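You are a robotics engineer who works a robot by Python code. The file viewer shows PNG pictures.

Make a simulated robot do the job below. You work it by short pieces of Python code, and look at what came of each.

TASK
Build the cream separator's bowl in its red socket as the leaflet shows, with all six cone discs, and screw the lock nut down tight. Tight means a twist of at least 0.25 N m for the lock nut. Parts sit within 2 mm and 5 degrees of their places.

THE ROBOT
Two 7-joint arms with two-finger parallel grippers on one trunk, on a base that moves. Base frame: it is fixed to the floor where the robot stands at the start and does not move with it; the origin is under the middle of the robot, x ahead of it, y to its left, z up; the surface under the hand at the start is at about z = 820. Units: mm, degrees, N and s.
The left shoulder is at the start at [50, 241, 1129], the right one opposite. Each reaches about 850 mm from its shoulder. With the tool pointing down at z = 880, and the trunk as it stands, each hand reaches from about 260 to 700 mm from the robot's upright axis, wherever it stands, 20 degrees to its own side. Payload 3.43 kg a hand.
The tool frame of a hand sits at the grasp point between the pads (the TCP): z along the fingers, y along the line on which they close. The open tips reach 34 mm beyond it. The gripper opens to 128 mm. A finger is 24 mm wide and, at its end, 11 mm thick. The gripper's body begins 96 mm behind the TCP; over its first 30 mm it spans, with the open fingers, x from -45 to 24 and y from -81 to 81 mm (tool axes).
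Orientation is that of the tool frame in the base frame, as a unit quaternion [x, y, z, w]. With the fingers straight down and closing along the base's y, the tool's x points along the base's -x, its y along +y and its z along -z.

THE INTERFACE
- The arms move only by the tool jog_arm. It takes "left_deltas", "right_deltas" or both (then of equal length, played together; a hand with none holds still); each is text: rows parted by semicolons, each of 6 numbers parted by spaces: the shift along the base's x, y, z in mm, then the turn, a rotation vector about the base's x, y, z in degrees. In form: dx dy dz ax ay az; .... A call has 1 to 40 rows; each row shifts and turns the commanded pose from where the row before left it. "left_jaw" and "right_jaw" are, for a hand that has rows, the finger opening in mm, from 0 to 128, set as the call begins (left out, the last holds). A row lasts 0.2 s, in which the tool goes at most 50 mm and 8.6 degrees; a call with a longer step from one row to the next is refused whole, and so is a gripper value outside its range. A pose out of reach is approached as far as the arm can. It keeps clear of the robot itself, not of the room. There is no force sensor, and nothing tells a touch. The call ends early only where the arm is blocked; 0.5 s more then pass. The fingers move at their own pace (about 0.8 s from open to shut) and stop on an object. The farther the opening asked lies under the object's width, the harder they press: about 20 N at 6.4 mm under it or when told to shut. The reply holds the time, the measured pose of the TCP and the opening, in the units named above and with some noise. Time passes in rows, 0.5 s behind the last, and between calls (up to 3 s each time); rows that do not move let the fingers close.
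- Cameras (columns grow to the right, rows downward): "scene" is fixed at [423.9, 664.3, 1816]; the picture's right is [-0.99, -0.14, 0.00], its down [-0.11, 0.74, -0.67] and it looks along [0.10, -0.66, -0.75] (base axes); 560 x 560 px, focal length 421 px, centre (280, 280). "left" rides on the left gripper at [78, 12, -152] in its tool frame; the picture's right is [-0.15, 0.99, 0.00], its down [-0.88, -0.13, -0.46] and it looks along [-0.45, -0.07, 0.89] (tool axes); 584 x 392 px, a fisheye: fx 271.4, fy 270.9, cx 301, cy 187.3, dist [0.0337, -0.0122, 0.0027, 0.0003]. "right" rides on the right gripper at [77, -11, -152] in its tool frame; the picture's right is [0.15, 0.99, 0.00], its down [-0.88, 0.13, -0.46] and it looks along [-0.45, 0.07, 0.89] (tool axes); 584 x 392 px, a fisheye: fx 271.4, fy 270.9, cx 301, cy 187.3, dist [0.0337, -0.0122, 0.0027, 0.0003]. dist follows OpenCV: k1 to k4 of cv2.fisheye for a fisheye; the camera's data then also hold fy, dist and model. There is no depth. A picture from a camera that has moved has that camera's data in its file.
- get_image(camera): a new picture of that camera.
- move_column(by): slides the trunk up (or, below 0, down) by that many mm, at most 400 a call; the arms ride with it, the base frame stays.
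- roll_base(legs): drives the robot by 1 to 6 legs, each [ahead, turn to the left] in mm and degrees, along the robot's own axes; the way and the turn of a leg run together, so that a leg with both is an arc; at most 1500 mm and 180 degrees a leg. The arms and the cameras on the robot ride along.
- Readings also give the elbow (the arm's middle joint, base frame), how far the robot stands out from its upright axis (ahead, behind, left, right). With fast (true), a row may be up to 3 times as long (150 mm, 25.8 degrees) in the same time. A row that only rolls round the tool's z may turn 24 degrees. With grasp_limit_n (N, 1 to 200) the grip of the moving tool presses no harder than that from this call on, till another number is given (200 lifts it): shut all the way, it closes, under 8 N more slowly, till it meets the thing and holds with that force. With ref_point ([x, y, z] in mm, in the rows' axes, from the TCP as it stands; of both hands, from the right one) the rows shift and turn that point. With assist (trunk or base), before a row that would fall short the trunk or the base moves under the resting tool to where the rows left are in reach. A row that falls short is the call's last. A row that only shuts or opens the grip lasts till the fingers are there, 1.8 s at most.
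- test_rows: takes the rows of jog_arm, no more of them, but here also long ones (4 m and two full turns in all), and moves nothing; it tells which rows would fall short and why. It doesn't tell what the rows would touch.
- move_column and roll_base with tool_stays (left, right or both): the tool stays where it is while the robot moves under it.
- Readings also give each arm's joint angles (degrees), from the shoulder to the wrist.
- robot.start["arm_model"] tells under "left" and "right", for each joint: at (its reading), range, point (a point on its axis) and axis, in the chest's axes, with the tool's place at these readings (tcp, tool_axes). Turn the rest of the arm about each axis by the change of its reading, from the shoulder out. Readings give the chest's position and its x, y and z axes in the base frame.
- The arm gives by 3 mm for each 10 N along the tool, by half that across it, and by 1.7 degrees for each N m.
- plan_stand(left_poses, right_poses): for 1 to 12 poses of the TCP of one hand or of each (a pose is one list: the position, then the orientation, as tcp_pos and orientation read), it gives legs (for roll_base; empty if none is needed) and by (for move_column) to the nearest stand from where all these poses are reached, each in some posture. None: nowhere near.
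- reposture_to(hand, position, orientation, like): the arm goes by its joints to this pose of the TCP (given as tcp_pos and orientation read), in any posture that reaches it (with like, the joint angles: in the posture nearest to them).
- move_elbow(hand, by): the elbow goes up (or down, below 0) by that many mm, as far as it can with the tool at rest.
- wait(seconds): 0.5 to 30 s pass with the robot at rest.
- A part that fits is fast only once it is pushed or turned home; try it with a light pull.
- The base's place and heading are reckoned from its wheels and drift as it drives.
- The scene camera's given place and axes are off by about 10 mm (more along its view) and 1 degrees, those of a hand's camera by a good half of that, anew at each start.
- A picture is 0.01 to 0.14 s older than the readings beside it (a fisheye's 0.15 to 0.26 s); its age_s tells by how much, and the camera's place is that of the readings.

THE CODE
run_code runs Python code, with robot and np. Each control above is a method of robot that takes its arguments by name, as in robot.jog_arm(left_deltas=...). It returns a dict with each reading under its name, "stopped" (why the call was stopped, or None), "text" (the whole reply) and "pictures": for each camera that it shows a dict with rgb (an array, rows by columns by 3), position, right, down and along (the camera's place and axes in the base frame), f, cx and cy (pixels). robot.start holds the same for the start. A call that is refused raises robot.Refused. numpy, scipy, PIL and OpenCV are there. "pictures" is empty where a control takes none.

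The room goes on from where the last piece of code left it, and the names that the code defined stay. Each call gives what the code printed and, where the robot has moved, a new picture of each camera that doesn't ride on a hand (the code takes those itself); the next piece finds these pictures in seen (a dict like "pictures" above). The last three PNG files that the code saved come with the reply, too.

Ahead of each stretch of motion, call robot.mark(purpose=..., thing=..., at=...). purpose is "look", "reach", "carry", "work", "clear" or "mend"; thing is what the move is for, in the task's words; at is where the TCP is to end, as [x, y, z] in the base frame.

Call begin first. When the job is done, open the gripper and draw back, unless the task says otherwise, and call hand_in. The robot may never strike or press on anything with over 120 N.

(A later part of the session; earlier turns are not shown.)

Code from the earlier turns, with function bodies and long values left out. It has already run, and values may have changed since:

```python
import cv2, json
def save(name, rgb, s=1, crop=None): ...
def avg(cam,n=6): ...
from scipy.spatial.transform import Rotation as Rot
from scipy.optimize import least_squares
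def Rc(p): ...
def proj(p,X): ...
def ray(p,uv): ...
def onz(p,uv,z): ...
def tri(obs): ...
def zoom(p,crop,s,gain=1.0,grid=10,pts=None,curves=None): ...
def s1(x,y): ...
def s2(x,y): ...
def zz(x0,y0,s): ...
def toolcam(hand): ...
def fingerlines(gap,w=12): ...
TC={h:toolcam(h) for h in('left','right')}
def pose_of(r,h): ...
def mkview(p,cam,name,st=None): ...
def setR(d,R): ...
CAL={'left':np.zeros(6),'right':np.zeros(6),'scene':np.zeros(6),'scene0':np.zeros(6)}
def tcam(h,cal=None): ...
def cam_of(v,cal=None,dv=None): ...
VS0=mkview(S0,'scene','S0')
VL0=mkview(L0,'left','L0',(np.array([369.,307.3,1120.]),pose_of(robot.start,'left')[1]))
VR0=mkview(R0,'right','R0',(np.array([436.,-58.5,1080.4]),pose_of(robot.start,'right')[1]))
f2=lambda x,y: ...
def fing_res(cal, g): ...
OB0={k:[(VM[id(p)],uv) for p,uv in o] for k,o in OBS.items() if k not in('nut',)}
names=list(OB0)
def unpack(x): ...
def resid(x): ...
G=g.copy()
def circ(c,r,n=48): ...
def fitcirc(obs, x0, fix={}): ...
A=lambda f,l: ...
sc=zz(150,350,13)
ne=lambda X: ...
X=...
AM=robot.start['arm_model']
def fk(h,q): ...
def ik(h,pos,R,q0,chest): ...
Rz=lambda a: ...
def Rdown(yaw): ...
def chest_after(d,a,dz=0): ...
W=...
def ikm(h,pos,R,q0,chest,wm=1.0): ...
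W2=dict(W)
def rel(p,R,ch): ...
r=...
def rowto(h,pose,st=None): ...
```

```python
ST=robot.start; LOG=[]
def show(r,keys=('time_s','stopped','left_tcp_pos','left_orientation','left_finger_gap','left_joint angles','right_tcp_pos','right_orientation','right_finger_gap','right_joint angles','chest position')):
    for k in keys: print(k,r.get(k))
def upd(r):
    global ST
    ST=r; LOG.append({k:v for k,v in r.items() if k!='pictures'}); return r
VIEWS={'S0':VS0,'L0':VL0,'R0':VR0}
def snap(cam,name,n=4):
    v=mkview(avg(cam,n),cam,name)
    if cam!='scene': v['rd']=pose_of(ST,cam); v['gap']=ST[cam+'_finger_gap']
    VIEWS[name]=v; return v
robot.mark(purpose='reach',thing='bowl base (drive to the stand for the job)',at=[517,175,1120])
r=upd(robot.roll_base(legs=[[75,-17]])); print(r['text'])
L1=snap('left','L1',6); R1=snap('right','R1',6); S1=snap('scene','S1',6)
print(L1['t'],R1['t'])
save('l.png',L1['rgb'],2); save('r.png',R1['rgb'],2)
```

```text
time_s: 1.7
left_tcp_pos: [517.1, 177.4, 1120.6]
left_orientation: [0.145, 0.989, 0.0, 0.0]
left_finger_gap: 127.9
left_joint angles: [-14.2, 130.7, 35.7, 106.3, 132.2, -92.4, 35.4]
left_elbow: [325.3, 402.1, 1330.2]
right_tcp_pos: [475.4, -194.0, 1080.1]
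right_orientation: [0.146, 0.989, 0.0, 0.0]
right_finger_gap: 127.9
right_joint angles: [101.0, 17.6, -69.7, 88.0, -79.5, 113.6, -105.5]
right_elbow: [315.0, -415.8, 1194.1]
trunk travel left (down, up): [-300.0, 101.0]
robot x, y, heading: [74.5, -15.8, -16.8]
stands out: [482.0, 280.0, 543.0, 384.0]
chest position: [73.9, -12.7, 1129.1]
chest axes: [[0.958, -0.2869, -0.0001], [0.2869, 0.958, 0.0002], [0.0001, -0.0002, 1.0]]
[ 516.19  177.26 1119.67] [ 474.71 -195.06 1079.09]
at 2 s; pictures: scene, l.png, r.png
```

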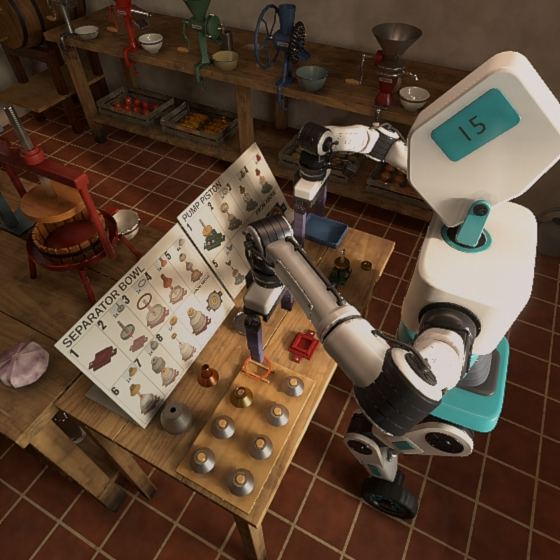

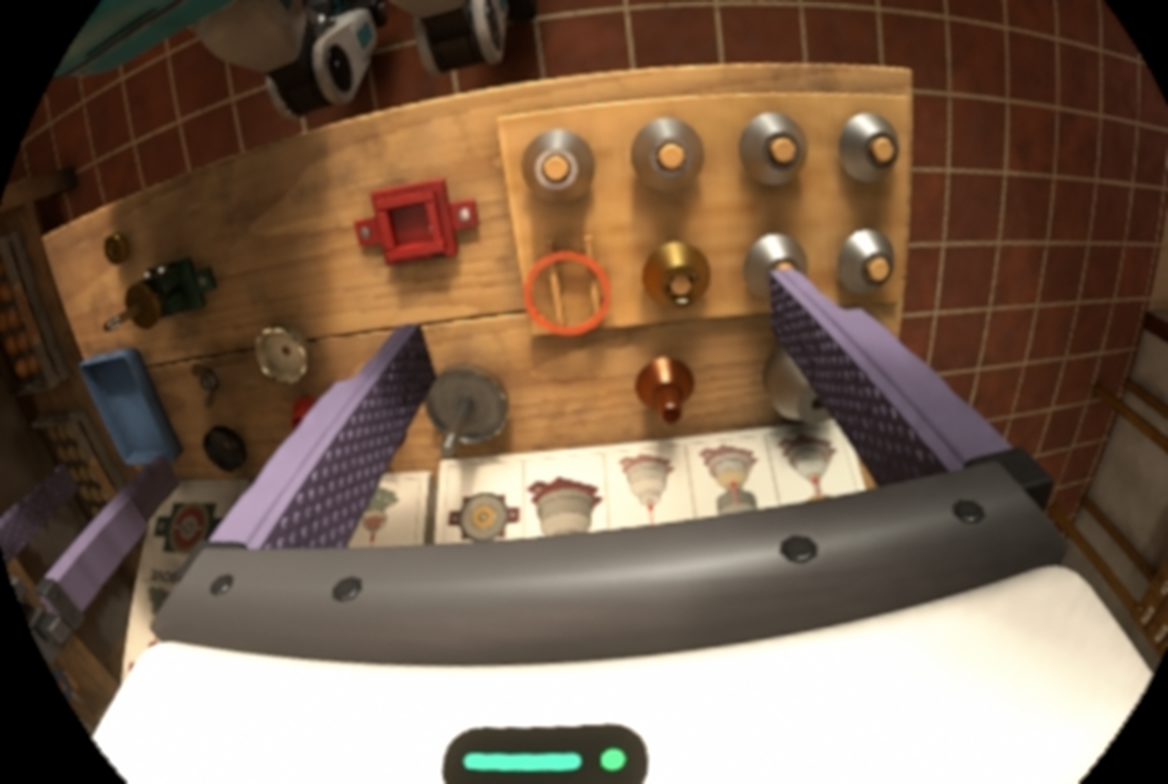

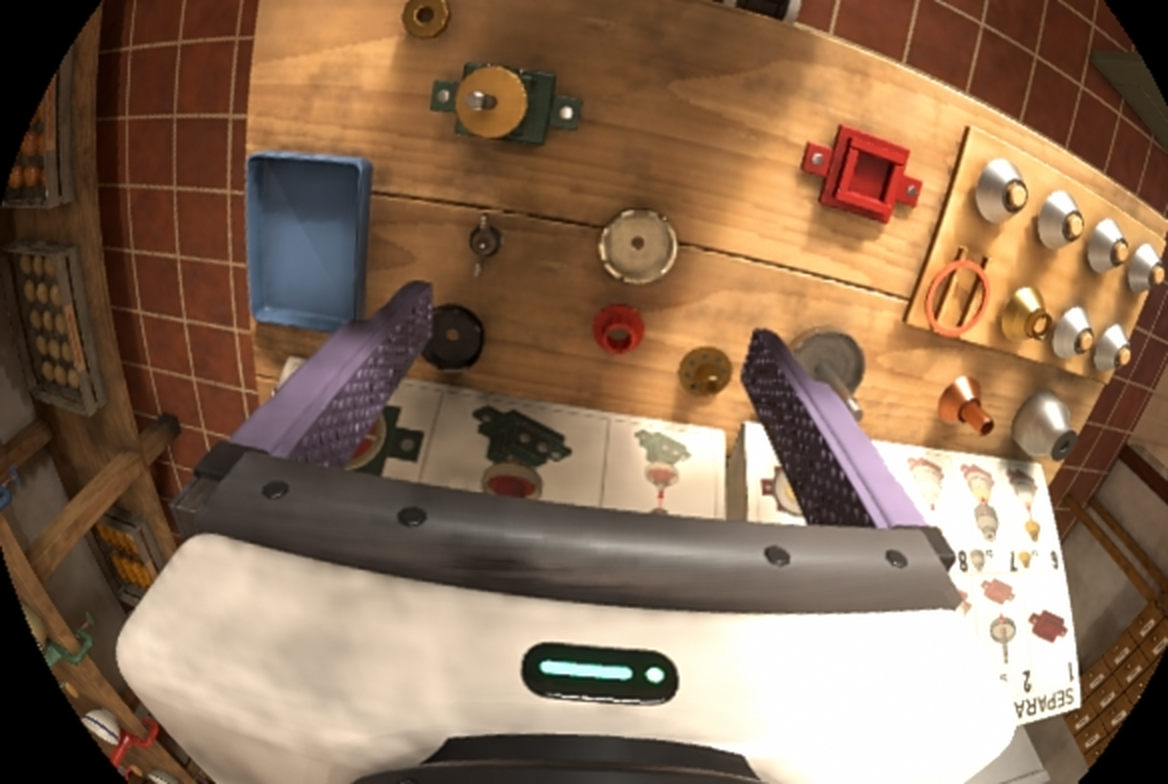

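```python
PT={k:Xk for k,Xk in zip(names,X)}
P=np.array(list(PT.values()))
save('a.png',zoom(L1,(170,45,460,235),5.4,1.1,pts=proj(cam_of(L1),P)))
save('b.png',zoom(R1,(390,50,584,240),7,1.0,pts=proj(cam_of(R1),P)))
save('c.png',zoom(R1,(195,0,345,145),7,1.2,pts=proj(cam_of(R1),P)))
```

```text
at 2 s; pictures: a.png, b.png, c.png
```

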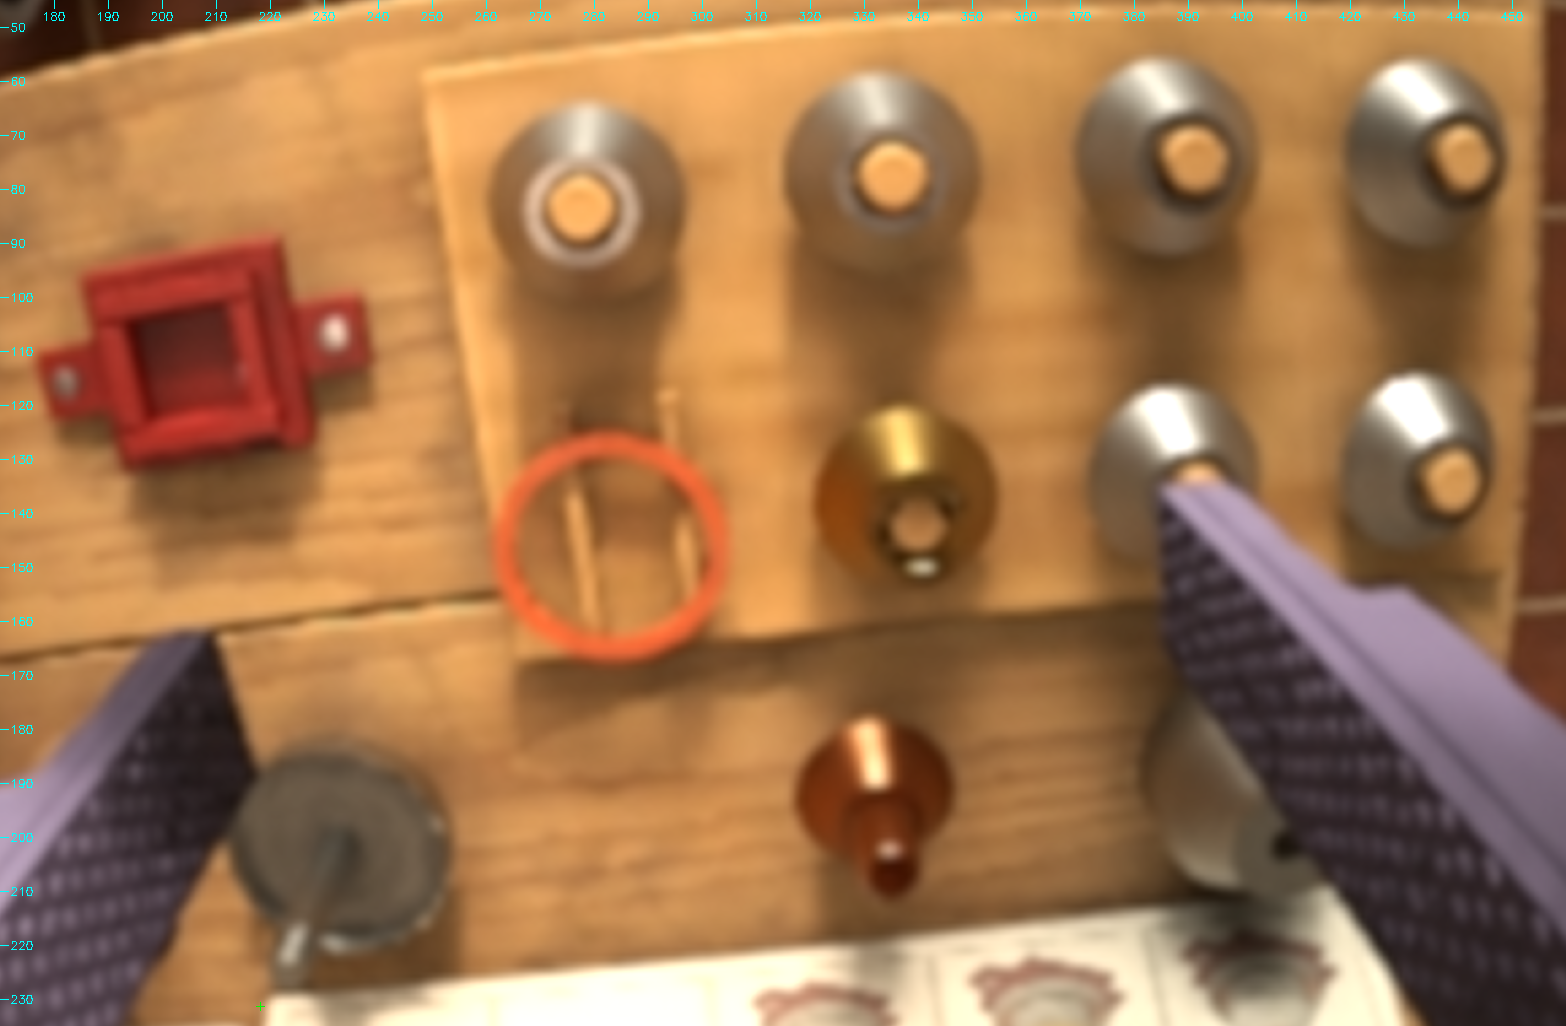

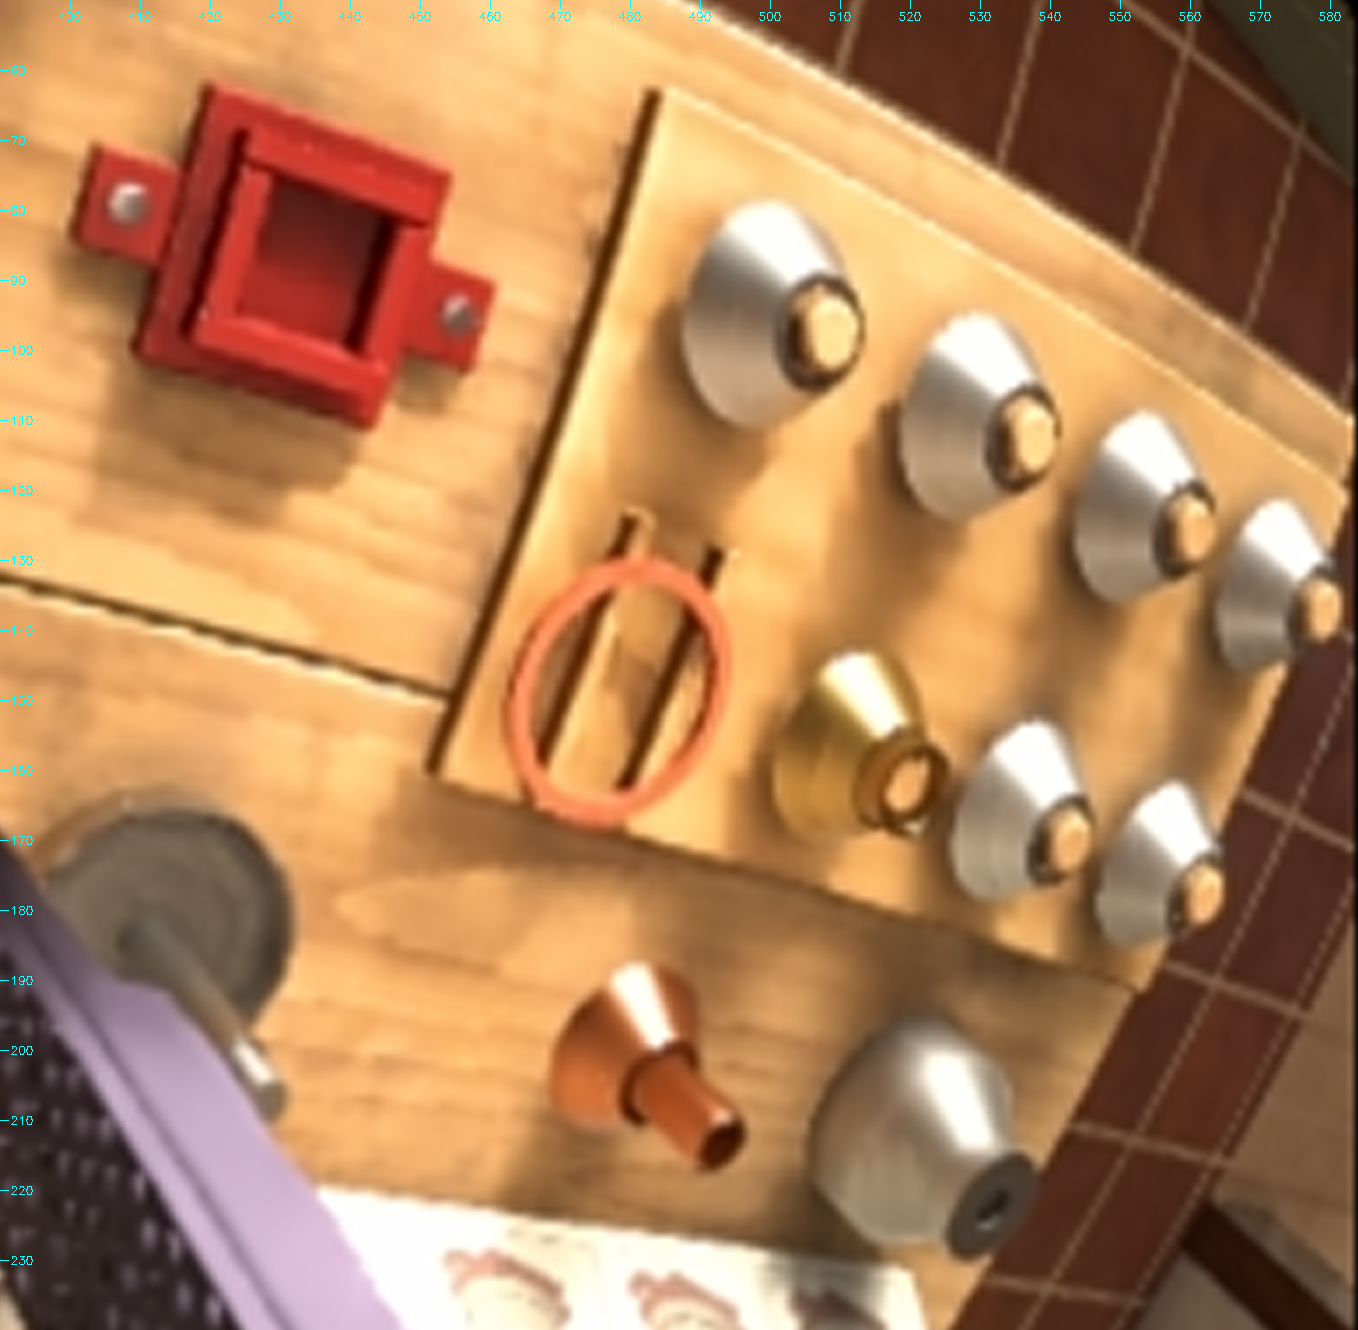

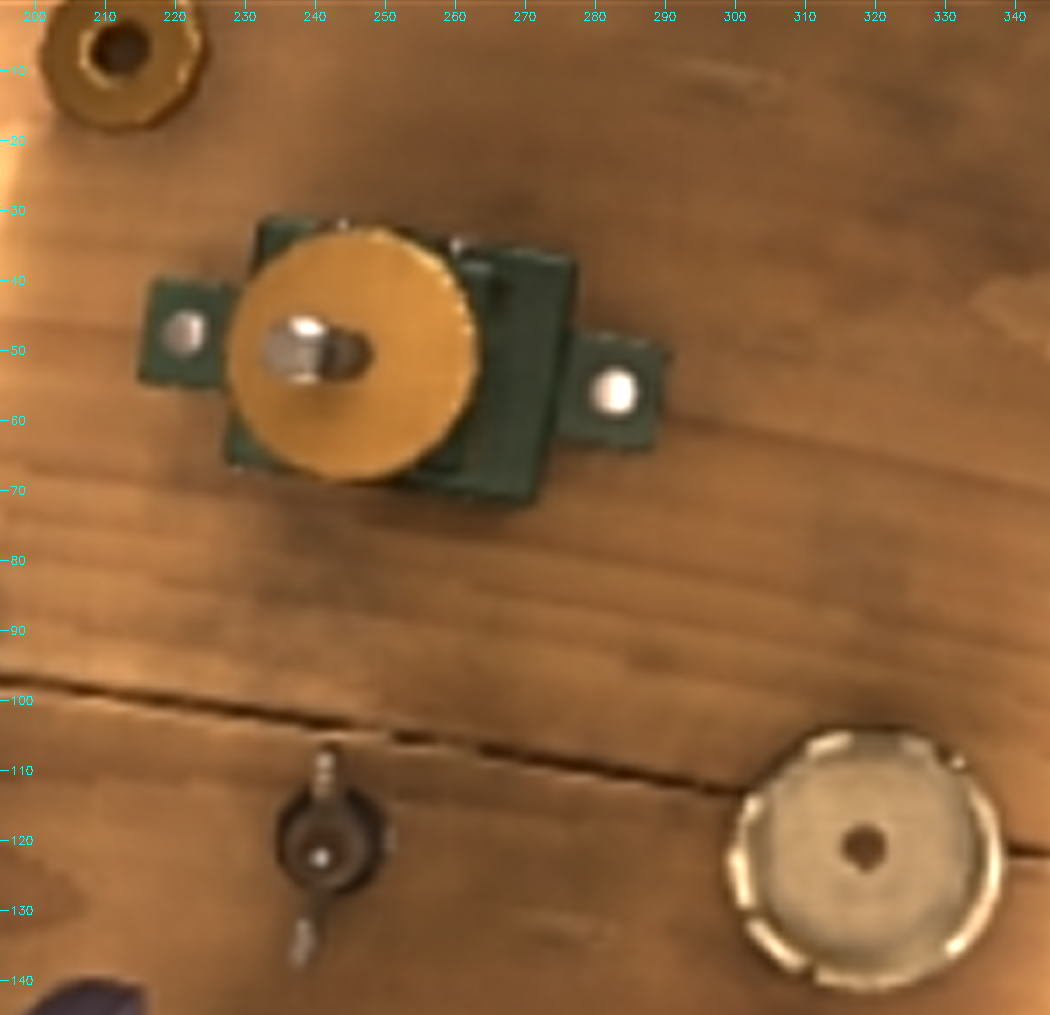

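```python
la=zz(170,45,5.4); rb=zz(390,50,7); rc1=zz(195,0,7); ra0=zz(120,0,8)
OB={k:[(v['name'],uv) for v,uv in o] for k,o in OB0.items() if k not in('rod',)}
def add(vn,f,d):
    for k,p in d.items():
        OB.setdefault(k,[]); OB[k]=[o for o in OB[k] if o[0]!=vn]+[(vn,f(*p))]
add('L1',la,dict(A1=(581,207),A2=(892,176),A3=(1194,159),A4=(1463,157),B4=(1451,481),B2=(918,524),bolt1=(65,381),bolt2=(334,332),bc1=(423,72),spin=(287,975),distr=(892,875)))
add('R1',rb,dict(A1=(828,326),A2=(1031,433),A3=(1192,527),A4=(1322,607),B3=(1067,837),B4=(1204,892),bolt1=(127,203),bolt2=(457,314),bc1=(661,91),spin=(268,1101),distr=(722,1143),hood=(991,1207)))
add('R1',rc1,dict(cup=(863,847),gb1=(184,332),gb2=(615,391),rod=(290,352),nut=(114,50)))
add('R0',ra0,dict(gb2=(707,553),rod=(243,487),nut=(311,68)))
add('S0',sc,dict(distr=(712,213),hood=(293,772))); add('S0',s2,dict(rod=(864,214),nut=(1024,313)))
for v in (VL0,VR0): v['pre']=True
for v in (L1,R1): v['t']=(v['t']+v['rd'][0]+np.array([-.9,-.6,-.8]))/2
PT={}
def ba(verbose=True,extra=None):
    global G,DR
    names=[k for k in OB if len(OB[k])>=2]
    vn=sorted({n for k in names for n,_ in OB[k] if VIEWS[n]['cam']!='scene'})
    X0=np.array([PT[k] if k in PT else tri([(cam_of(VIEWS[n]),uv) for n,uv in OB[k]])[0] for k in names])
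    nv=len(vn); byv={}
    for i,k in enumerate(names):
        for n,uv in OB[k]: byv.setdefault(n,[]).append((i,uv))
    def un(x):
        cal={'left':x[0:6],'right':x[6:12],'scene0':x[12:18],'scene':x[12:18]}
        return cal,x[18:26],x[26:29],x[29:29+6*nv].reshape(-1,6),x[29+6*nv:].reshape(-1,3)
    def dvof(n,dr,dv):
        d=dv[vn.index(n)].copy(); v=VIEWS[n]
        if v.get('pre'):
            d[:3]+=Rz(dr[2])@v['t']-v['t']+[dr[0],dr[1],0]; d[5]+=dr[2]
        return d
    def rs(x,lab=False):
        cal,g,dr,dv,X=un(x); res=[fing_res(cal,g)]; out={}
        for n,l in byv.items():
            c=cam_of(VIEWS[n],cal,dvof(n,dr,dv) if n in vn else None)
            e=proj(c,X[[i for i,_ in l]])-np.array([uv for _,uv in l]); res.append(e.ravel()/0.4)
            out[n]={names[i]:ei.round(1).tolist() for (i,_),ei in zip(l,e) if np.abs(ei).max()>0.7}
        if lab: return out
        for h in('left','right'): res.append(cal[h]/np.array([5,5,7,.6,.6,.6]))
        res.append(cal['scene0']/np.array([10,12,12,1,1,1])); res.append(dr/[3,3,.3]); res.append((dv/[.4,.4,.4,.08,.08,.08]).ravel())
        zs=np.array([X[names.index(k)][2] for k in('A1','A2','A3','A4','B3','B4')]); res.append((zs-zs.mean())/0.3)
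        res.append([(X[names.index('bolt1')][2]-X[names.index('bolt2')][2])/0.3])
        if extra: res.append(extra(cal,dict(zip(names,X))))
        return np.concatenate(res)
    x0=np.r_[CAL['left'],CAL['right'],CAL['scene'],G,DR,np.zeros(6*nv),X0.ravel()]
    s=least_squares(rs,x0,loss='soft_l1',f_scale=1.5,max_nfev=25); cal,g,dr,dv,X=un(s.x)
    CAL.update({k:v.copy() for k,v in cal.items()}); G=g.copy(); DR=dr.copy()
    for n in vn: VIEWS[n]['dv']=dvof(n,dr,dv)
    PT.update({k:Xk.copy() for k,Xk in zip(names,X)})
    if verbose:
        print({k:CAL[k] for k in('left','right','scene')},g,dr); print('rms',np.sqrt(np.mean(s.fun**2)),{k:v for k,v in rs(s.x,True).items() if v})
        for n in vn: print(n,dv[vn.index(n)])
        for k in names: print(k,PT[k])
DR=np.zeros(3); ba()
```

```text
{'left': array([-6.71,  0.26,  4.3 , -0.28,  0.1 ,  0.2 ]), 'right': array([  3.96,   2.36, -11.28,  -0.32,  -0.01,  -0.12]), 'scene': array([ 3.38, -1.41, -0.54,  0.65, -0.05,  0.07])} [  11.1     0.28   23.16 -104.21   28.67   52.28    0.11   -0.11] [ 0.05 -0.45  0.24]
rms 0.5602141546425503 {'L0': {'bc2': [-1.3, 0.2]}, 'L1': {'bc1': [-0.0, 0.7]}}
L0 [-0.13  0.2  -0.19  0.03  0.05  0.02]
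L1 [ 0.07 -0.21 -0.07 -0.02 -0.03 -0.01]
R0 [ 0.13 -0.21  0.16 -0.02 -0.03 -0.03]
R1 [-0.08  0.22  0.1   0.07  0.02  0.02]
A1 [470.34 164.15 859.26]
A2 [498.36 244.58 859.34]
A3 [526.11 325.4  859.37]
A4 [553.97 406.22 859.43]
B2 [593.33 211.54 862.19]
B3 [620.52 292.83 859.3 ]
B4 [648.77 373.46 859.27]
bolt1 [442.09 -12.89 821.99]
bolt2 [471.98  74.85 821.97]
bc1 [415.46 136.28 823.06]
bc2 [527.   463.61 825.39]
spin [625.22 -12.57 911.37]
cup [ 496.11 -163.49  820.18]
distr [695.43 161.03 869.93]
hood [739.38 284.5  875.88]
gb2 [ 387.39 -202.83  825.59]
rod [ 372.86 -247.96  926.47]
nut [ 292.31 -294.83  829.8 ]
at 2 s; pictures: none, as the robot has not moved
```

```python
SOCK=(PT['bolt1']+PT['bolt2'])/2; d=PT['bolt2']-PT['bolt1']; print(SOCK,-np.degrees(np.arctan2(d[0],d[1])),np.linalg.norm(d))
d=PT['A4']-PT['A1']; YAW=-np.degrees(np.arctan2(d[0],d[1])); print(YAW)
nn=Rz(YAW)[:,0]; ee=Rz(YAW)[:,1]; ZT=818.5
CH=(np.array([74.,-12.7,1129]),Rz(-16.7))
def box(x,y,z,n=(2,3,3)): return np.array([[a,b,c] for a in np.linspace(*x,n[0]) for b in np.linspace(*y,n[1]) for c in np.linspace(*z,n[2])])
def handpts(gap):
    return np.vstack([box((-12,12),(gap/2,gap/2+16),(-96,34),(2,2,6)),box((-12,12),(-gap/2-16,-gap/2),(-96,34),(2,2,6)),box((-45,28),(-81,81),(-135,-96),(3,5,2)),box((-55,50),(-50,50),(-280,-135),(3,3,4)),box((60,115),(-40,25),(-200,-145),(2,2,2))])
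mask=np.ones((392,584),np.uint8)
cv2.fillPoly(mask,[np.int32([[80,392],[55,320],[85,235],[110,218],[250,240],[465,258],[485,295],[514,360],[495,392]])],0)
yy,xx=np.mgrid[:392,:584]; mask[np.hypot(xx-301,yy-187)>295]=0
def vismask(gap):
    m=mask.copy()
    for s in(-1,1):
        uv=proj(tcam('right'),box((-12,12),(s*gap/2,s*(gap/2+14)),(-96,34),(2,2,5))); cv2.fillConvexPoly(m,cv2.convexHull(np.int32(uv)),0)
    m[0]=m[-1]=0; m[:,0]=m[:,-1]=0
    return cv2.distanceTransform(m,cv2.DIST_L2,3)-cv2.distanceTransform(1-m,cv2.DIST_L2,3)
GAPW=50; DT=vismask(GAPW); HP=handpts(GAPW)
from scipy.ndimage import map_coordinates
obst=[((373,-248),35,930),((373,-248),60,870),((496,-163),32,842),((575,-150),20,850),((610,-90),24,852),((420,-280),20,850),((500,-300),30,840)]
def clearance(t,R):
    Pw=t+HP@R.T; c=[(Pw[:,2]-ZT).min()]
    for xy,r,zt in obst: c.append(np.maximum(np.hypot(*(Pw[:,:2]-xy).T)-r,Pw[:,2]-zt).min())
    for s in np.linspace(0,1,4):
        ax=SOCK[:2]*(1-s)+s*PT['spin'][:2]; rr=np.hypot(*(Pw[:,:2]-ax).T)
        c.append((rr-60).min()); c.append(np.maximum(rr-(120 if s<.5 else 95),950-Pw[:,2]).min())
    return np.array(c)
def camat(h,t,R): return cam_of(dict(TC[h],cam=h,t=np.array(t,float),Rt=R))
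TG=np.vstack([circ([*SOCK[:2],z],r,8) for z,r in((835,42),(880,35),(925,15))]); ZF=965
TF=circ([*SOCK[:2],ZF],28,8)
def cost(x,pr=False):
    t=x[:3]; R=Rot.from_rotvec(np.radians(x[3:])).as_matrix()@Rdown(-16.7); c=camat('right',t,R)
    uv=proj(c,np.vstack([TG,TF])); vis=map_coordinates(DT,[uv[:,1],uv[:,0]],order=1,mode='nearest')-np.maximum(0,np.abs(uv[:,0]-292)-291)-np.maximum(0,np.abs(uv[:,1]-196)-195)
    dv=c['position']-[*SOCK[:2],880]; el=np.degrees(np.arctan2(c['position'][2]-ZF,np.hypot(*dv[:2]))); cl=clearance(t,R)
    if pr: print('t',t,'rv',x[3:],'cam',c['position'],'dist',np.linalg.norm(dv).round(),'el',el.round(),'vis',vis.min().round(),'clear',cl.min().round(),uv.mean(0))
    return np.linalg.norm(dv)+0.8*np.linalg.norm(x[3:])+2*np.sum(np.maximum(0,8-vis))+10*np.sum(np.maximum(0,28-cl))+8*max(0,el-8)+5*max(0,x[5]-40)
from scipy.optimize import minimize
rng=np.random.default_rng(0); out=[]
for i in range(14):
    x0=np.r_[np.array([400,-110,900])+rng.normal(0,40,3),nn*35+rng.normal(0,20,3)]
    s=minimize(cost,x0,method='Powell',options=dict(maxfev=2500)); out.append((s.fun,s.x))
out.sort(key=lambda a:a[0])
for f,x in out[:7]:
    print(round(f),end=' '); cost(x,True)
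    q,e,m,el=ikm('right',x[:3],Rot.from_rotvec(np.radians(x[3:])).as_matrix()@Rdown(-16.7),np.array(AM['right']['at']),CH); print('     ',q.round(0),round(e,1),el.round(0))
```

```text
[457.03  30.98 821.98] -18.811895056678093 92.69218445269269
-19.058989881051463
340 t [ 359.38 -117.82  896.44] rv [ 16.16 -27.62 -10.89] cam [ 213.01 -120.19 1005.34] dist 313.0 el 8.0 vis 17.0 clear 28.0 [446.08 178.15]
      [ 119.   19. -120.  144. -125.   55.  -30.] 8.0 [ 284. -415. 1265.]
349 t [ 365.71 -143.75  946.14] rv [  5.96 -47.76 -24.35] cam [ 202.84  -85.41 1004.11] dist 306.0 el 8.0 vis 8.0 clear 28.0 [466.26  83.89]
      [ 124.   -1. -110.  144. -116.   87.   -4.] 21.3 [ 310. -312. 1295.]
353 t [ 345.05 -130.22  927.22] rv [-18.45 -53.55  -5.77] cam [174.64 -68.88 949.36] dist 307.0 el -3.0 vis 8.0 clear 28.0 [479.61 187.43]
      [ 122.  -23. -113.  141. -109.  100.   -9.] 0.0 [ 321. -194. 1272.]
355 t [320.12 -77.3  897.72] rv [ 17.75 -28.74 -21.29] cam [ 174.61  -62.61 1006.81] dist 323.0 el 8.0 vis 10.0 clear 28.0 [424.69 188.6 ]
      [ 143.  -10. -120.  144. -122.   43.   12.] 17.1 [ 256. -244. 1363.]
356 t [ 372.39 -140.45  962.3 ] rv [-38.   -75.66   7.92] cam [ 203.98 -104.46  902.02] dist 288.0 el -12.0 vis 8.0 clear 28.0 [504.13 193.68]
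      [ 121.  -23. -120.  141. -120.  115.  -25.] 37.1 [ 326. -197. 1263.]
358 t [ 368.33 -116.17  893.92] rv [ 10.08 -50.58   4.45] cam [ 191.28 -131.25  935.32] dist 316.0 el -5.0 vis 9.0 clear 28.0 [422.58 182.29]
      [ 116.   -7. -128.  144. -146.   82.  -14.] 31.2 [ 336. -285. 1254.]
408 t [350.11 -92.32 898.84] rv [ 55.88 -46.38 -66.08] cam [189.49 -45.41 971.58] dist 293.0 el 1.0 vis 8.0 clear 24.0 [338.27  39.51]
      [ 101.  -23. -139.  144. -162.  115.   79.] 19.7 [ 357. -210. 1168.]
at 2 s; pictures: none, as the robot has not moved
```

```python
SHR=CH[0]+CH[1]@[50,-241,0]
def cost(x,pr=False):
    t=x[:3]; R=Rot.from_rotvec(np.radians(x[3:6])).as_matrix()@Rdown(-16.7); c=camat('right',t,R); zf=x[6]; s=np.clip(x[7]/100,0,1)
    F=np.r_[SOCK[:2]*(1-s)+s*PT['spin'][:2],zf]
    uv=proj(c,np.vstack([TG,circ(F,30,8)])); vis=map_coordinates(DT,[uv[:,1],uv[:,0]],order=1,mode='nearest')-np.maximum(0,np.abs(uv[:,0]-292)-291)-np.maximum(0,np.abs(uv[:,1]-196)-195)
    dv=c['position']-[*SOCK[:2],880]; df=c['position']-F; el=np.degrees(np.arctan2(df[2],np.hypot(*df[:2]))); cl=clearance(t,R)
    w=t-236*R[:,2]; dw=np.linalg.norm(w-SHR); wx=(CH[1].T@(w-CH[0]))[0]; cx=(CH[1].T@(c['position']-CH[0]))[0]
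    if pr: print('t',t,'rv',x[3:],'cam',c['position'],'dist',np.linalg.norm(dv).round(),np.linalg.norm(df).round(),'el',el.round(),'vis',vis.min().round(),'clear',cl.min().round(),uv[:24].mean(0),uv[24:].mean(0))
    return np.linalg.norm(dv)+0.3*np.linalg.norm(df)+0.5*max(0,zf-950)+0.6*np.linalg.norm(x[3:6])+2*np.sum(np.maximum(0,8-vis))+10*np.sum(np.maximum(0,28-cl))+8*max(0,el-8)+5*max(0,x[5]-45)+3*max(0,270-dw)+3*max(0,250-min(wx,cx))
out=[]
for i in range(16):
    x0=np.r_[np.array([450,-110,900])+rng.normal(0,40,3),nn*30+rng.normal(0,20,3),1000,30]
    s=minimize(cost,x0,method='Nelder-Mead',options=dict(maxfev=2500,initial_simplex=x0+np.vstack([np.zeros(8),np.eye(8)*20]))); out.append((s.fun,s.x))
out.sort(key=lambda a:a[0])
for f,x in out[:7]:
    print(round(f),end=' '); cost(x,True)
    q,e,m,el=ikm('right',x[:3],Rot.from_rotvec(np.radians(x[3:6])).as_matrix()@Rdown(-16.7),np.array(AM['right']['at']),CH); print('     ',q.round(0),round(e,1),el.round(0))
```

```text
403 t [ 495.35 -190.97  915.13] rv [  6.87 -31.63  -1.18 970.93  68.89] cam [ 341.41 -189.58 1013.06] dist 282.0 303.0 el 8.0 vis 8.0 clear 28.0 [529.32  75.61] [502.95 228.17]
      [  76.   35.  -78.  124. -125.   82.  -92.] 0.0 [ 252. -489. 1070.]
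438 t [ 531.8  -195.64  935.38] rv [   6.76  -27.46    7.84 1022.67   54.97] cam [ 385.53 -212.84 1043.08] dist 302.0 275.0 el 4.0 vis 8.0 clear 28.0 [529.09  68.23] [542.44 253.7 ]
      [  81.   33.  -77.  112. -113.   80. -110.] 0.0 [ 267. -480. 1091.]
453 t [ 516.35 -180.75  951.33] rv [   7.44  -47.48   12.27 1044.6    19.06] cam [ 343.37 -209.48 1001.75] dist 293.0 277.0 el -9.0 vis 8.0 clear 28.0 [519.65  73.26] [545.59 256.85]
      [  85.   40.  -89.  129. -137.   67.  -95.] 0.0 [ 237. -507. 1106.]
458 t [ 478.91 -125.14  894.19] rv [  41.46   37.77  -31.81 1039.66   50.67] cam [ 492.32 -218.89 1050.15] dist 304.0 233.0 el 3.0 vis 8.0 clear 28.0 [362.53  86.82] [537.11  39.94]
      [  71.   22.  -77.   71.  -53.   86. -101.] 0.0 [ 292. -434. 1039.]
459 t [ 380.82 -125.08  903.9 ] rv [  28.95   -1.68  -46.28 1020.3    27.29] cam [ 300.31 -129.33 1067.58] dist 292.0 256.0 el 11.0 vis 8.0 clear 28.0 [420.09  76.59] [567.12 118.51]
      [  63.   37.  -66.  133. -106.   81.  -44.] 0.0 [ 226. -490. 1018.]
460 t [ 434.91 -157.82  931.14] rv [  16.73   79.2   -26.56 1003.18   25.66] cam [ 574.64 -208.53 1036.94] dist 310.0 243.0 el 8.0 vis 8.0 clear 28.0 [467.66 150.9 ] [518.06  43.1 ]
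      [  91.    2. -133.   46.   -0.  115. -112.] 24.6 [ 351. -344. 1123.]
464 t [ 366.67 -110.83  902.38] rv [  37.35    6.04  -55.64 1030.25   34.87] cam [ 300.04 -137.41 1070.14] dist 299.0 268.0 el 9.0 vis 8.0 clear 28.0 [402.44  83.46] [564.52  91.92]
      [  55.   41.  -63.  135. -105.   73.  -37.] 0.0 [ 197. -500.  997.]
at 2 s; pictures: none, as the robot has not moved
```

```python
from scipy.spatial.transform import Slerp
CMD={'left':(np.array([517.1,177.6,1120.4]),pose_of(ST,'left')[1]),'right':(np.array([475.5,-194.2,1080.0]),pose_of(ST,'right')[1])}
def path_rows(h,wps,start=None):
    # wps: list of (pos,R or None,step mm per row[,blend radius]); corners are rounded
    t0,R0_=start or CMD[h]; P=[np.array(t0,float)]; Rs=[R0_]; V=[]; B=[]
    for w in wps:
        P.append(np.array(w[0],float)); Rs.append(Rs[-1] if w[1] is None else w[1]); V.append(w[2]); B.append(w[3] if len(w)>3 else 0)
    n=len(V); rv=[(Rot.from_matrix(Rs[i+1])*Rot.from_matrix(Rs[i]).inv()).as_rotvec() for i in range(n)]
    L=[np.linalg.norm(P[i+1]-P[i]) for i in range(n)]
    def at(s):
        i=min(int(s),n-1); u=s-i; return P[i]+u*(P[i+1]-P[i]),Rot.from_rotvec(rv[i]*u).as_matrix()@Rs[i],i
    ss=np.linspace(0,n,200*n+1); pts=[];Ro=[];vv=[]
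    for s in ss:
        p,R,i=at(s); k=int(round(s))
        if 0<k<n and B[k-1]>0:
            b=min(B[k-1],0.5*L[k-1],0.5*L[k]); dist=(s-k)*(L[k-1] if s<k else L[k])
            if abs(dist)<b:
                u=(dist+b)/(2*b); a=P[k]-(P[k]-P[k-1])/L[k-1]*b; c=P[k]+(P[k+1]-P[k])/L[k]*b; p=(1-u)**2*a+2*u*(1-u)*P[k]+u*u*c
        pts.append(p);Ro.append(R);vv.append(V[i])
    pts=np.array(pts); vv=np.array(vv,float); ds=np.linalg.norm(np.diff(pts,axis=0),axis=1)
    Rr=Rot.from_matrix(np.array(Ro)); da=np.degrees((Rr[1:]*Rr[:-1].inv()).magnitude()); ds=np.maximum(ds,1e-6)
    de=np.maximum(ds,da*vv[:-1]/7.5); v=vv.copy(); acc=16.; v[0]=min(v[0],8); v[-1]=min(v[-1],5)
    for i in range(1,len(v)): v[i]=min(v[i],np.sqrt(v[i-1]**2+2*acc*de[i-1]))
    for i in range(len(v)-2,-1,-1): v[i]=min(v[i],np.sqrt(v[i+1]**2+2*acc*de[i]))
    T=np.r_[0,np.cumsum(de/((v[1:]+v[:-1])/2))]; N=max(1,int(np.ceil(T[-1]))); ti=np.linspace(0,T[-1],N+1)
    pp=np.array([np.interp(ti,T,pts[:,j]) for j in range(3)]).T; RR=Slerp(T,Rr)(np.clip(ti,0,T[-1]))
    rows=np.c_[np.diff(pp,axis=0),np.degrees((RR[1:]*RR[:-1].inv()).as_rotvec())]
    return rows,(P[-1],Rs[-1])
def txt(rows): return '; '.join(' '.join(f'{v:.3f}' for v in r) for r in rows)
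def report(h):
    t,R=pose_of(ST,h); e=np.degrees(Rot.from_matrix(R@CMD[h][1].T).as_rotvec())
    print(f"t={ST['time_s']} {h} tcp {t} err {t-CMD[h][0]} rot {e} gap {ST[h+'_finger_gap']} q {np.round(ST[h+'_joint angles']).astype(int).tolist()} chestz {ST['chest position'][2]} stopped {ST['stopped']}")
def go(h,wps,jaw=None,pre=0,post=0,test=True,**kw):
    rows,end=path_rows(h,wps) if wps else (np.zeros((0,6)),CMD[h]); rows=np.vstack([np.zeros((pre,6)),rows,np.zeros((post,6))])
    if test and wps:
        tr=robot.test_rows(**{h+'_deltas':txt(rows)})['text']
        if 'every row is in reach' not in tr: raise RuntimeError(tr)
    a={h+'_deltas':txt(rows)}
    if jaw is not None: a[h+'_jaw']=float(jaw)
    r=upd(robot.jog_arm(**a,**kw)); CMD[h]=end; report(h)
    if r['stopped']: print(r['text']); raise RuntimeError('stopped')
    return r
xw=np.array([492,-182,908, 8,-31,3, 965,100.]); cost(xw,True); xw2=xw.copy(); xw2[7]=0; cost(xw2,True)
RW=Rot.from_rotvec(np.radians(xw[3:6])).as_matrix()@Rdown(-16.7)
for s in np.linspace(0,1,6):
    print(clearance(CMD['right'][0]*(1-s)+s*xw[:3],Rot.from_rotvec(np.radians(xw[3:6]*s)).as_matrix()@Rdown(-16.7)).round())
rows,_=path_rows('right',[(xw[:3],RW,40)]); print(rows); print(robot.test_rows(right_deltas=txt(rows))['text'])
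```

```text
t [ 492. -182.  908.] rv [  8. -31.   3. 965. 100.] cam [ 338.99 -192.07 1006.88] dist 282.0 340.0 el 7.0 vis -16.0 clear 21.0 [520.89  97.25] [453.19 260.02]
t [ 492. -182.  908.] rv [  8. -31.   3. 965.   0.] cam [ 338.99 -192.07 1006.88] dist 282.0 256.0 el 9.0 vis -21.0 clear 21.0 [520.89  97.25] [577.1  170.66]
[228. 116. 176. 204. 196. 194. 196. 206.  80.  20.  72.  12.  74.  39.  84.  49.]
[190.  78. 138. 166. 158. 160. 158. 168.  80.  20.  75.  15.  76.  41.  88.  53.]
[153.  63. 101. 129. 121. 127. 121. 131.  80.  20.  78.  18.  79.  44.  94.  59.]
[116.  54.  64.  92.  90. 100.  84.  94.  81.  21.  80.  20.  82.  47. 101.  66.]
[ 80.  47.  52.  56.  63.  80.  70.  58.  83.  23.  83.  23.  87.  52. 108.  73.]
[ 44.  25.  37.  21.  41.  74.  57.  52.  84.  24.  86.  26.  90.  55. 102.  67.]
[[  1.24   0.92 -12.92   0.6   -2.33   0.23]
 [  2.39   1.77 -24.93   1.16  -4.49   0.45]
 [  3.26   2.41 -34.     1.58  -6.13   0.61]
 [  3.31   2.45 -34.54   1.6   -6.23   0.62]
 [  3.16   2.34 -32.94   1.53  -5.94   0.59]
 [  2.14   1.58 -22.34   1.04  -4.03   0.4 ]
 [  0.99   0.73 -10.33   0.48  -1.86   0.19]]
every row is in reach
at 2 s; pictures: scene
```

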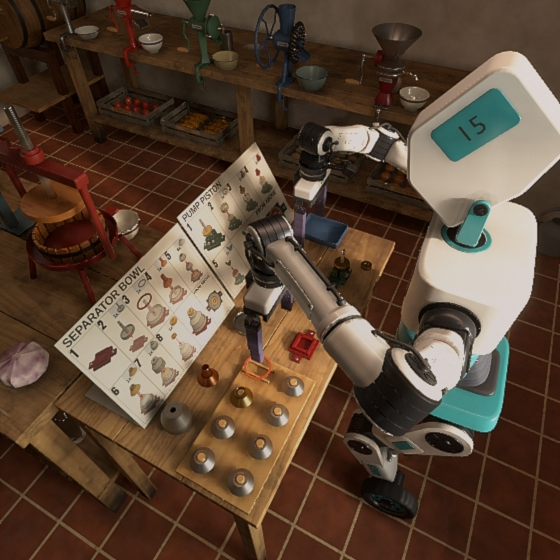

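```python
xw=np.array([495,-189,914, 8,-32,0, 965,60.]); cost(xw,True)
RW=Rot.from_rotvec(np.radians(xw[3:6])).as_matrix()@Rdown(-16.7)
robot.mark(purpose='look',thing='red socket and the hidden square foot of the bowl base',at=xw[:3].tolist())
go('right',[(xw[:3],RW,40)],jaw=50)
R2=snap('right','R2',6); print(R2['t'])
save('r.png',R2['rgb'],2)
save('a.png',zoom(R2,(400,20,584,220),7,1.0,pts=proj(cam_of(R2),np.array(list(PT.values())))))
```

```text
t [ 495. -189.  914.] rv [  8. -32.   0. 965.  60.] cam [ 340.3  -192.67 1010.67] dist 284.0 297.0 el 9.0 vis 12.0 clear 26.0 [524.91  79.14] [504.92 217.08]
t=3.5 right tcp [ 495.3 -187.   914.5] err [0.3 2.  0.5] rot [ 0.12 -0.08 -0.07] gap 49.9 q [82, 37, -86, 124, -123, 75, -90] chestz 1131.0 stopped None
[ 495.66 -188.11  914.01]
at 3 s; pictures: scene, r.png, a.png
```

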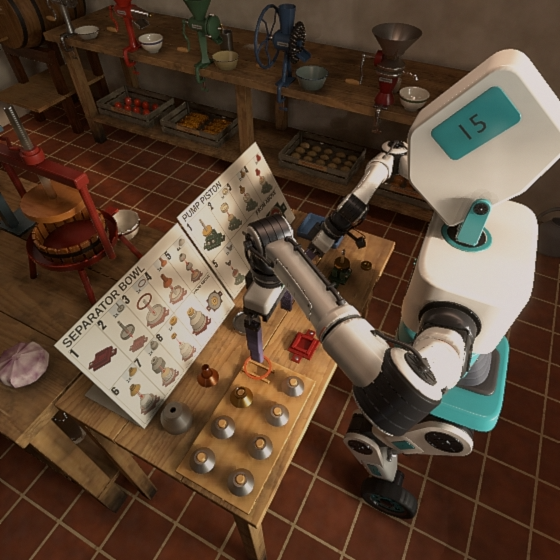

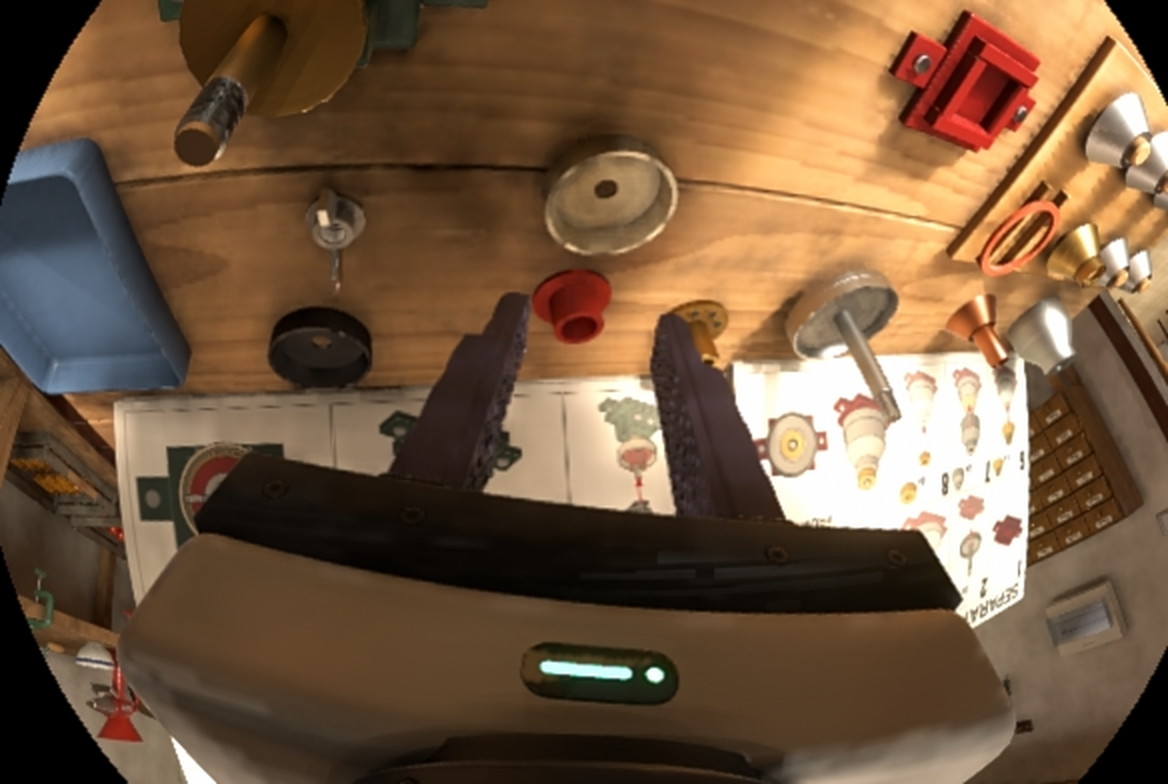

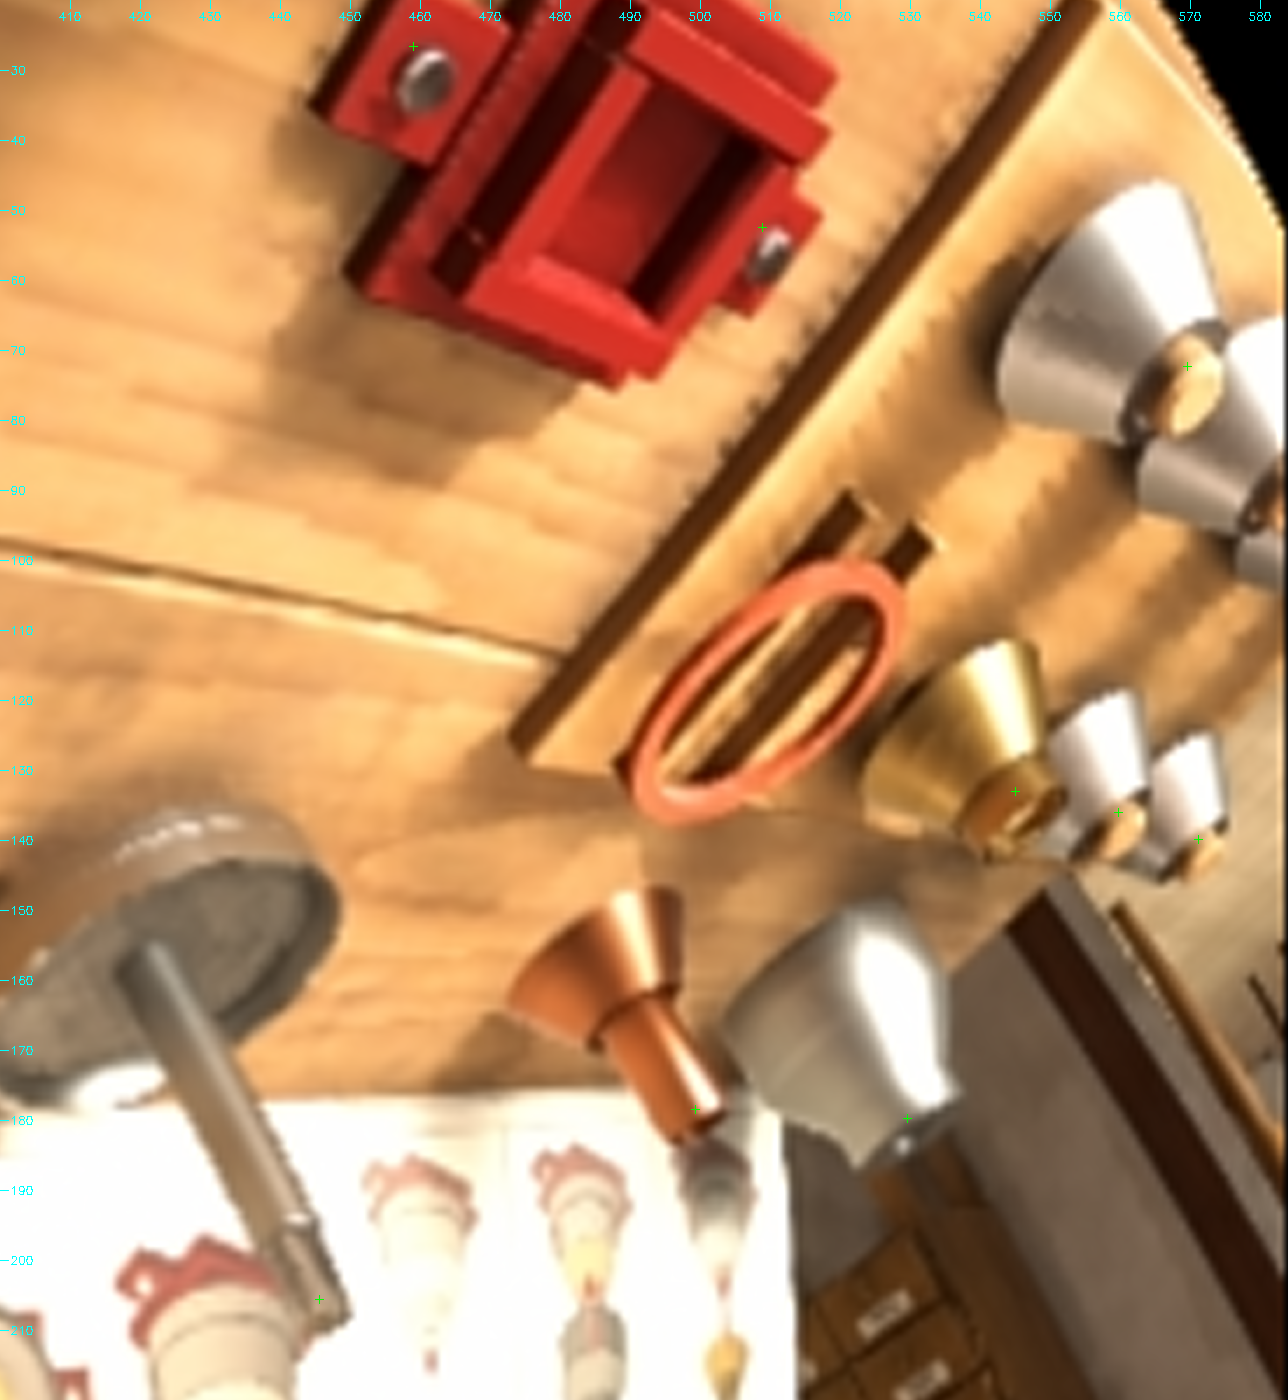

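```python
R2b=snap('right','R2b',6); print(R2b['t'],R2b['age_s'],R2b['position'],R2['position'], np.degrees(Rot.from_matrix(R2b['Rt']@R2['Rt'].T).as_rotvec()))
a=cv2.cvtColor(R2['rgb'],cv2.COLOR_RGB2GRAY).astype(np.float32); b=cv2.cvtColor(R2b['rgb'],cv2.COLOR_RGB2GRAY).astype(np.float32)
print(cv2.phaseCorrelate(a[10:138,420:548],b[10:138,420:548]),cv2.phaseCorrelate(a[10:138,60:188],b[10:138,60:188]))
PP=np.array(list(PT.values()))
save('a.png',zoom(R2b,(400,0,584,220),6,1.0,pts=proj(cam_of(R2b),PP)))
save('b.png',zoom(R2b,(70,20,360,200),5,1.3,pts=proj(cam_of(R2b),PP)))
```

```text
[ 495.66 -188.11  914.01] 0.209 [ 349.5 -193.7 1002.1] [ 349.5 -193.7 1002.1] [0. 0. 0.]
((0.0029524086501027114, 0.0027926896914891586), 0.9976957257313188) ((0.004328757075995782, 0.012785444001025326), 0.9993723561055958)
at 3 s; pictures: a.png, b.png
```

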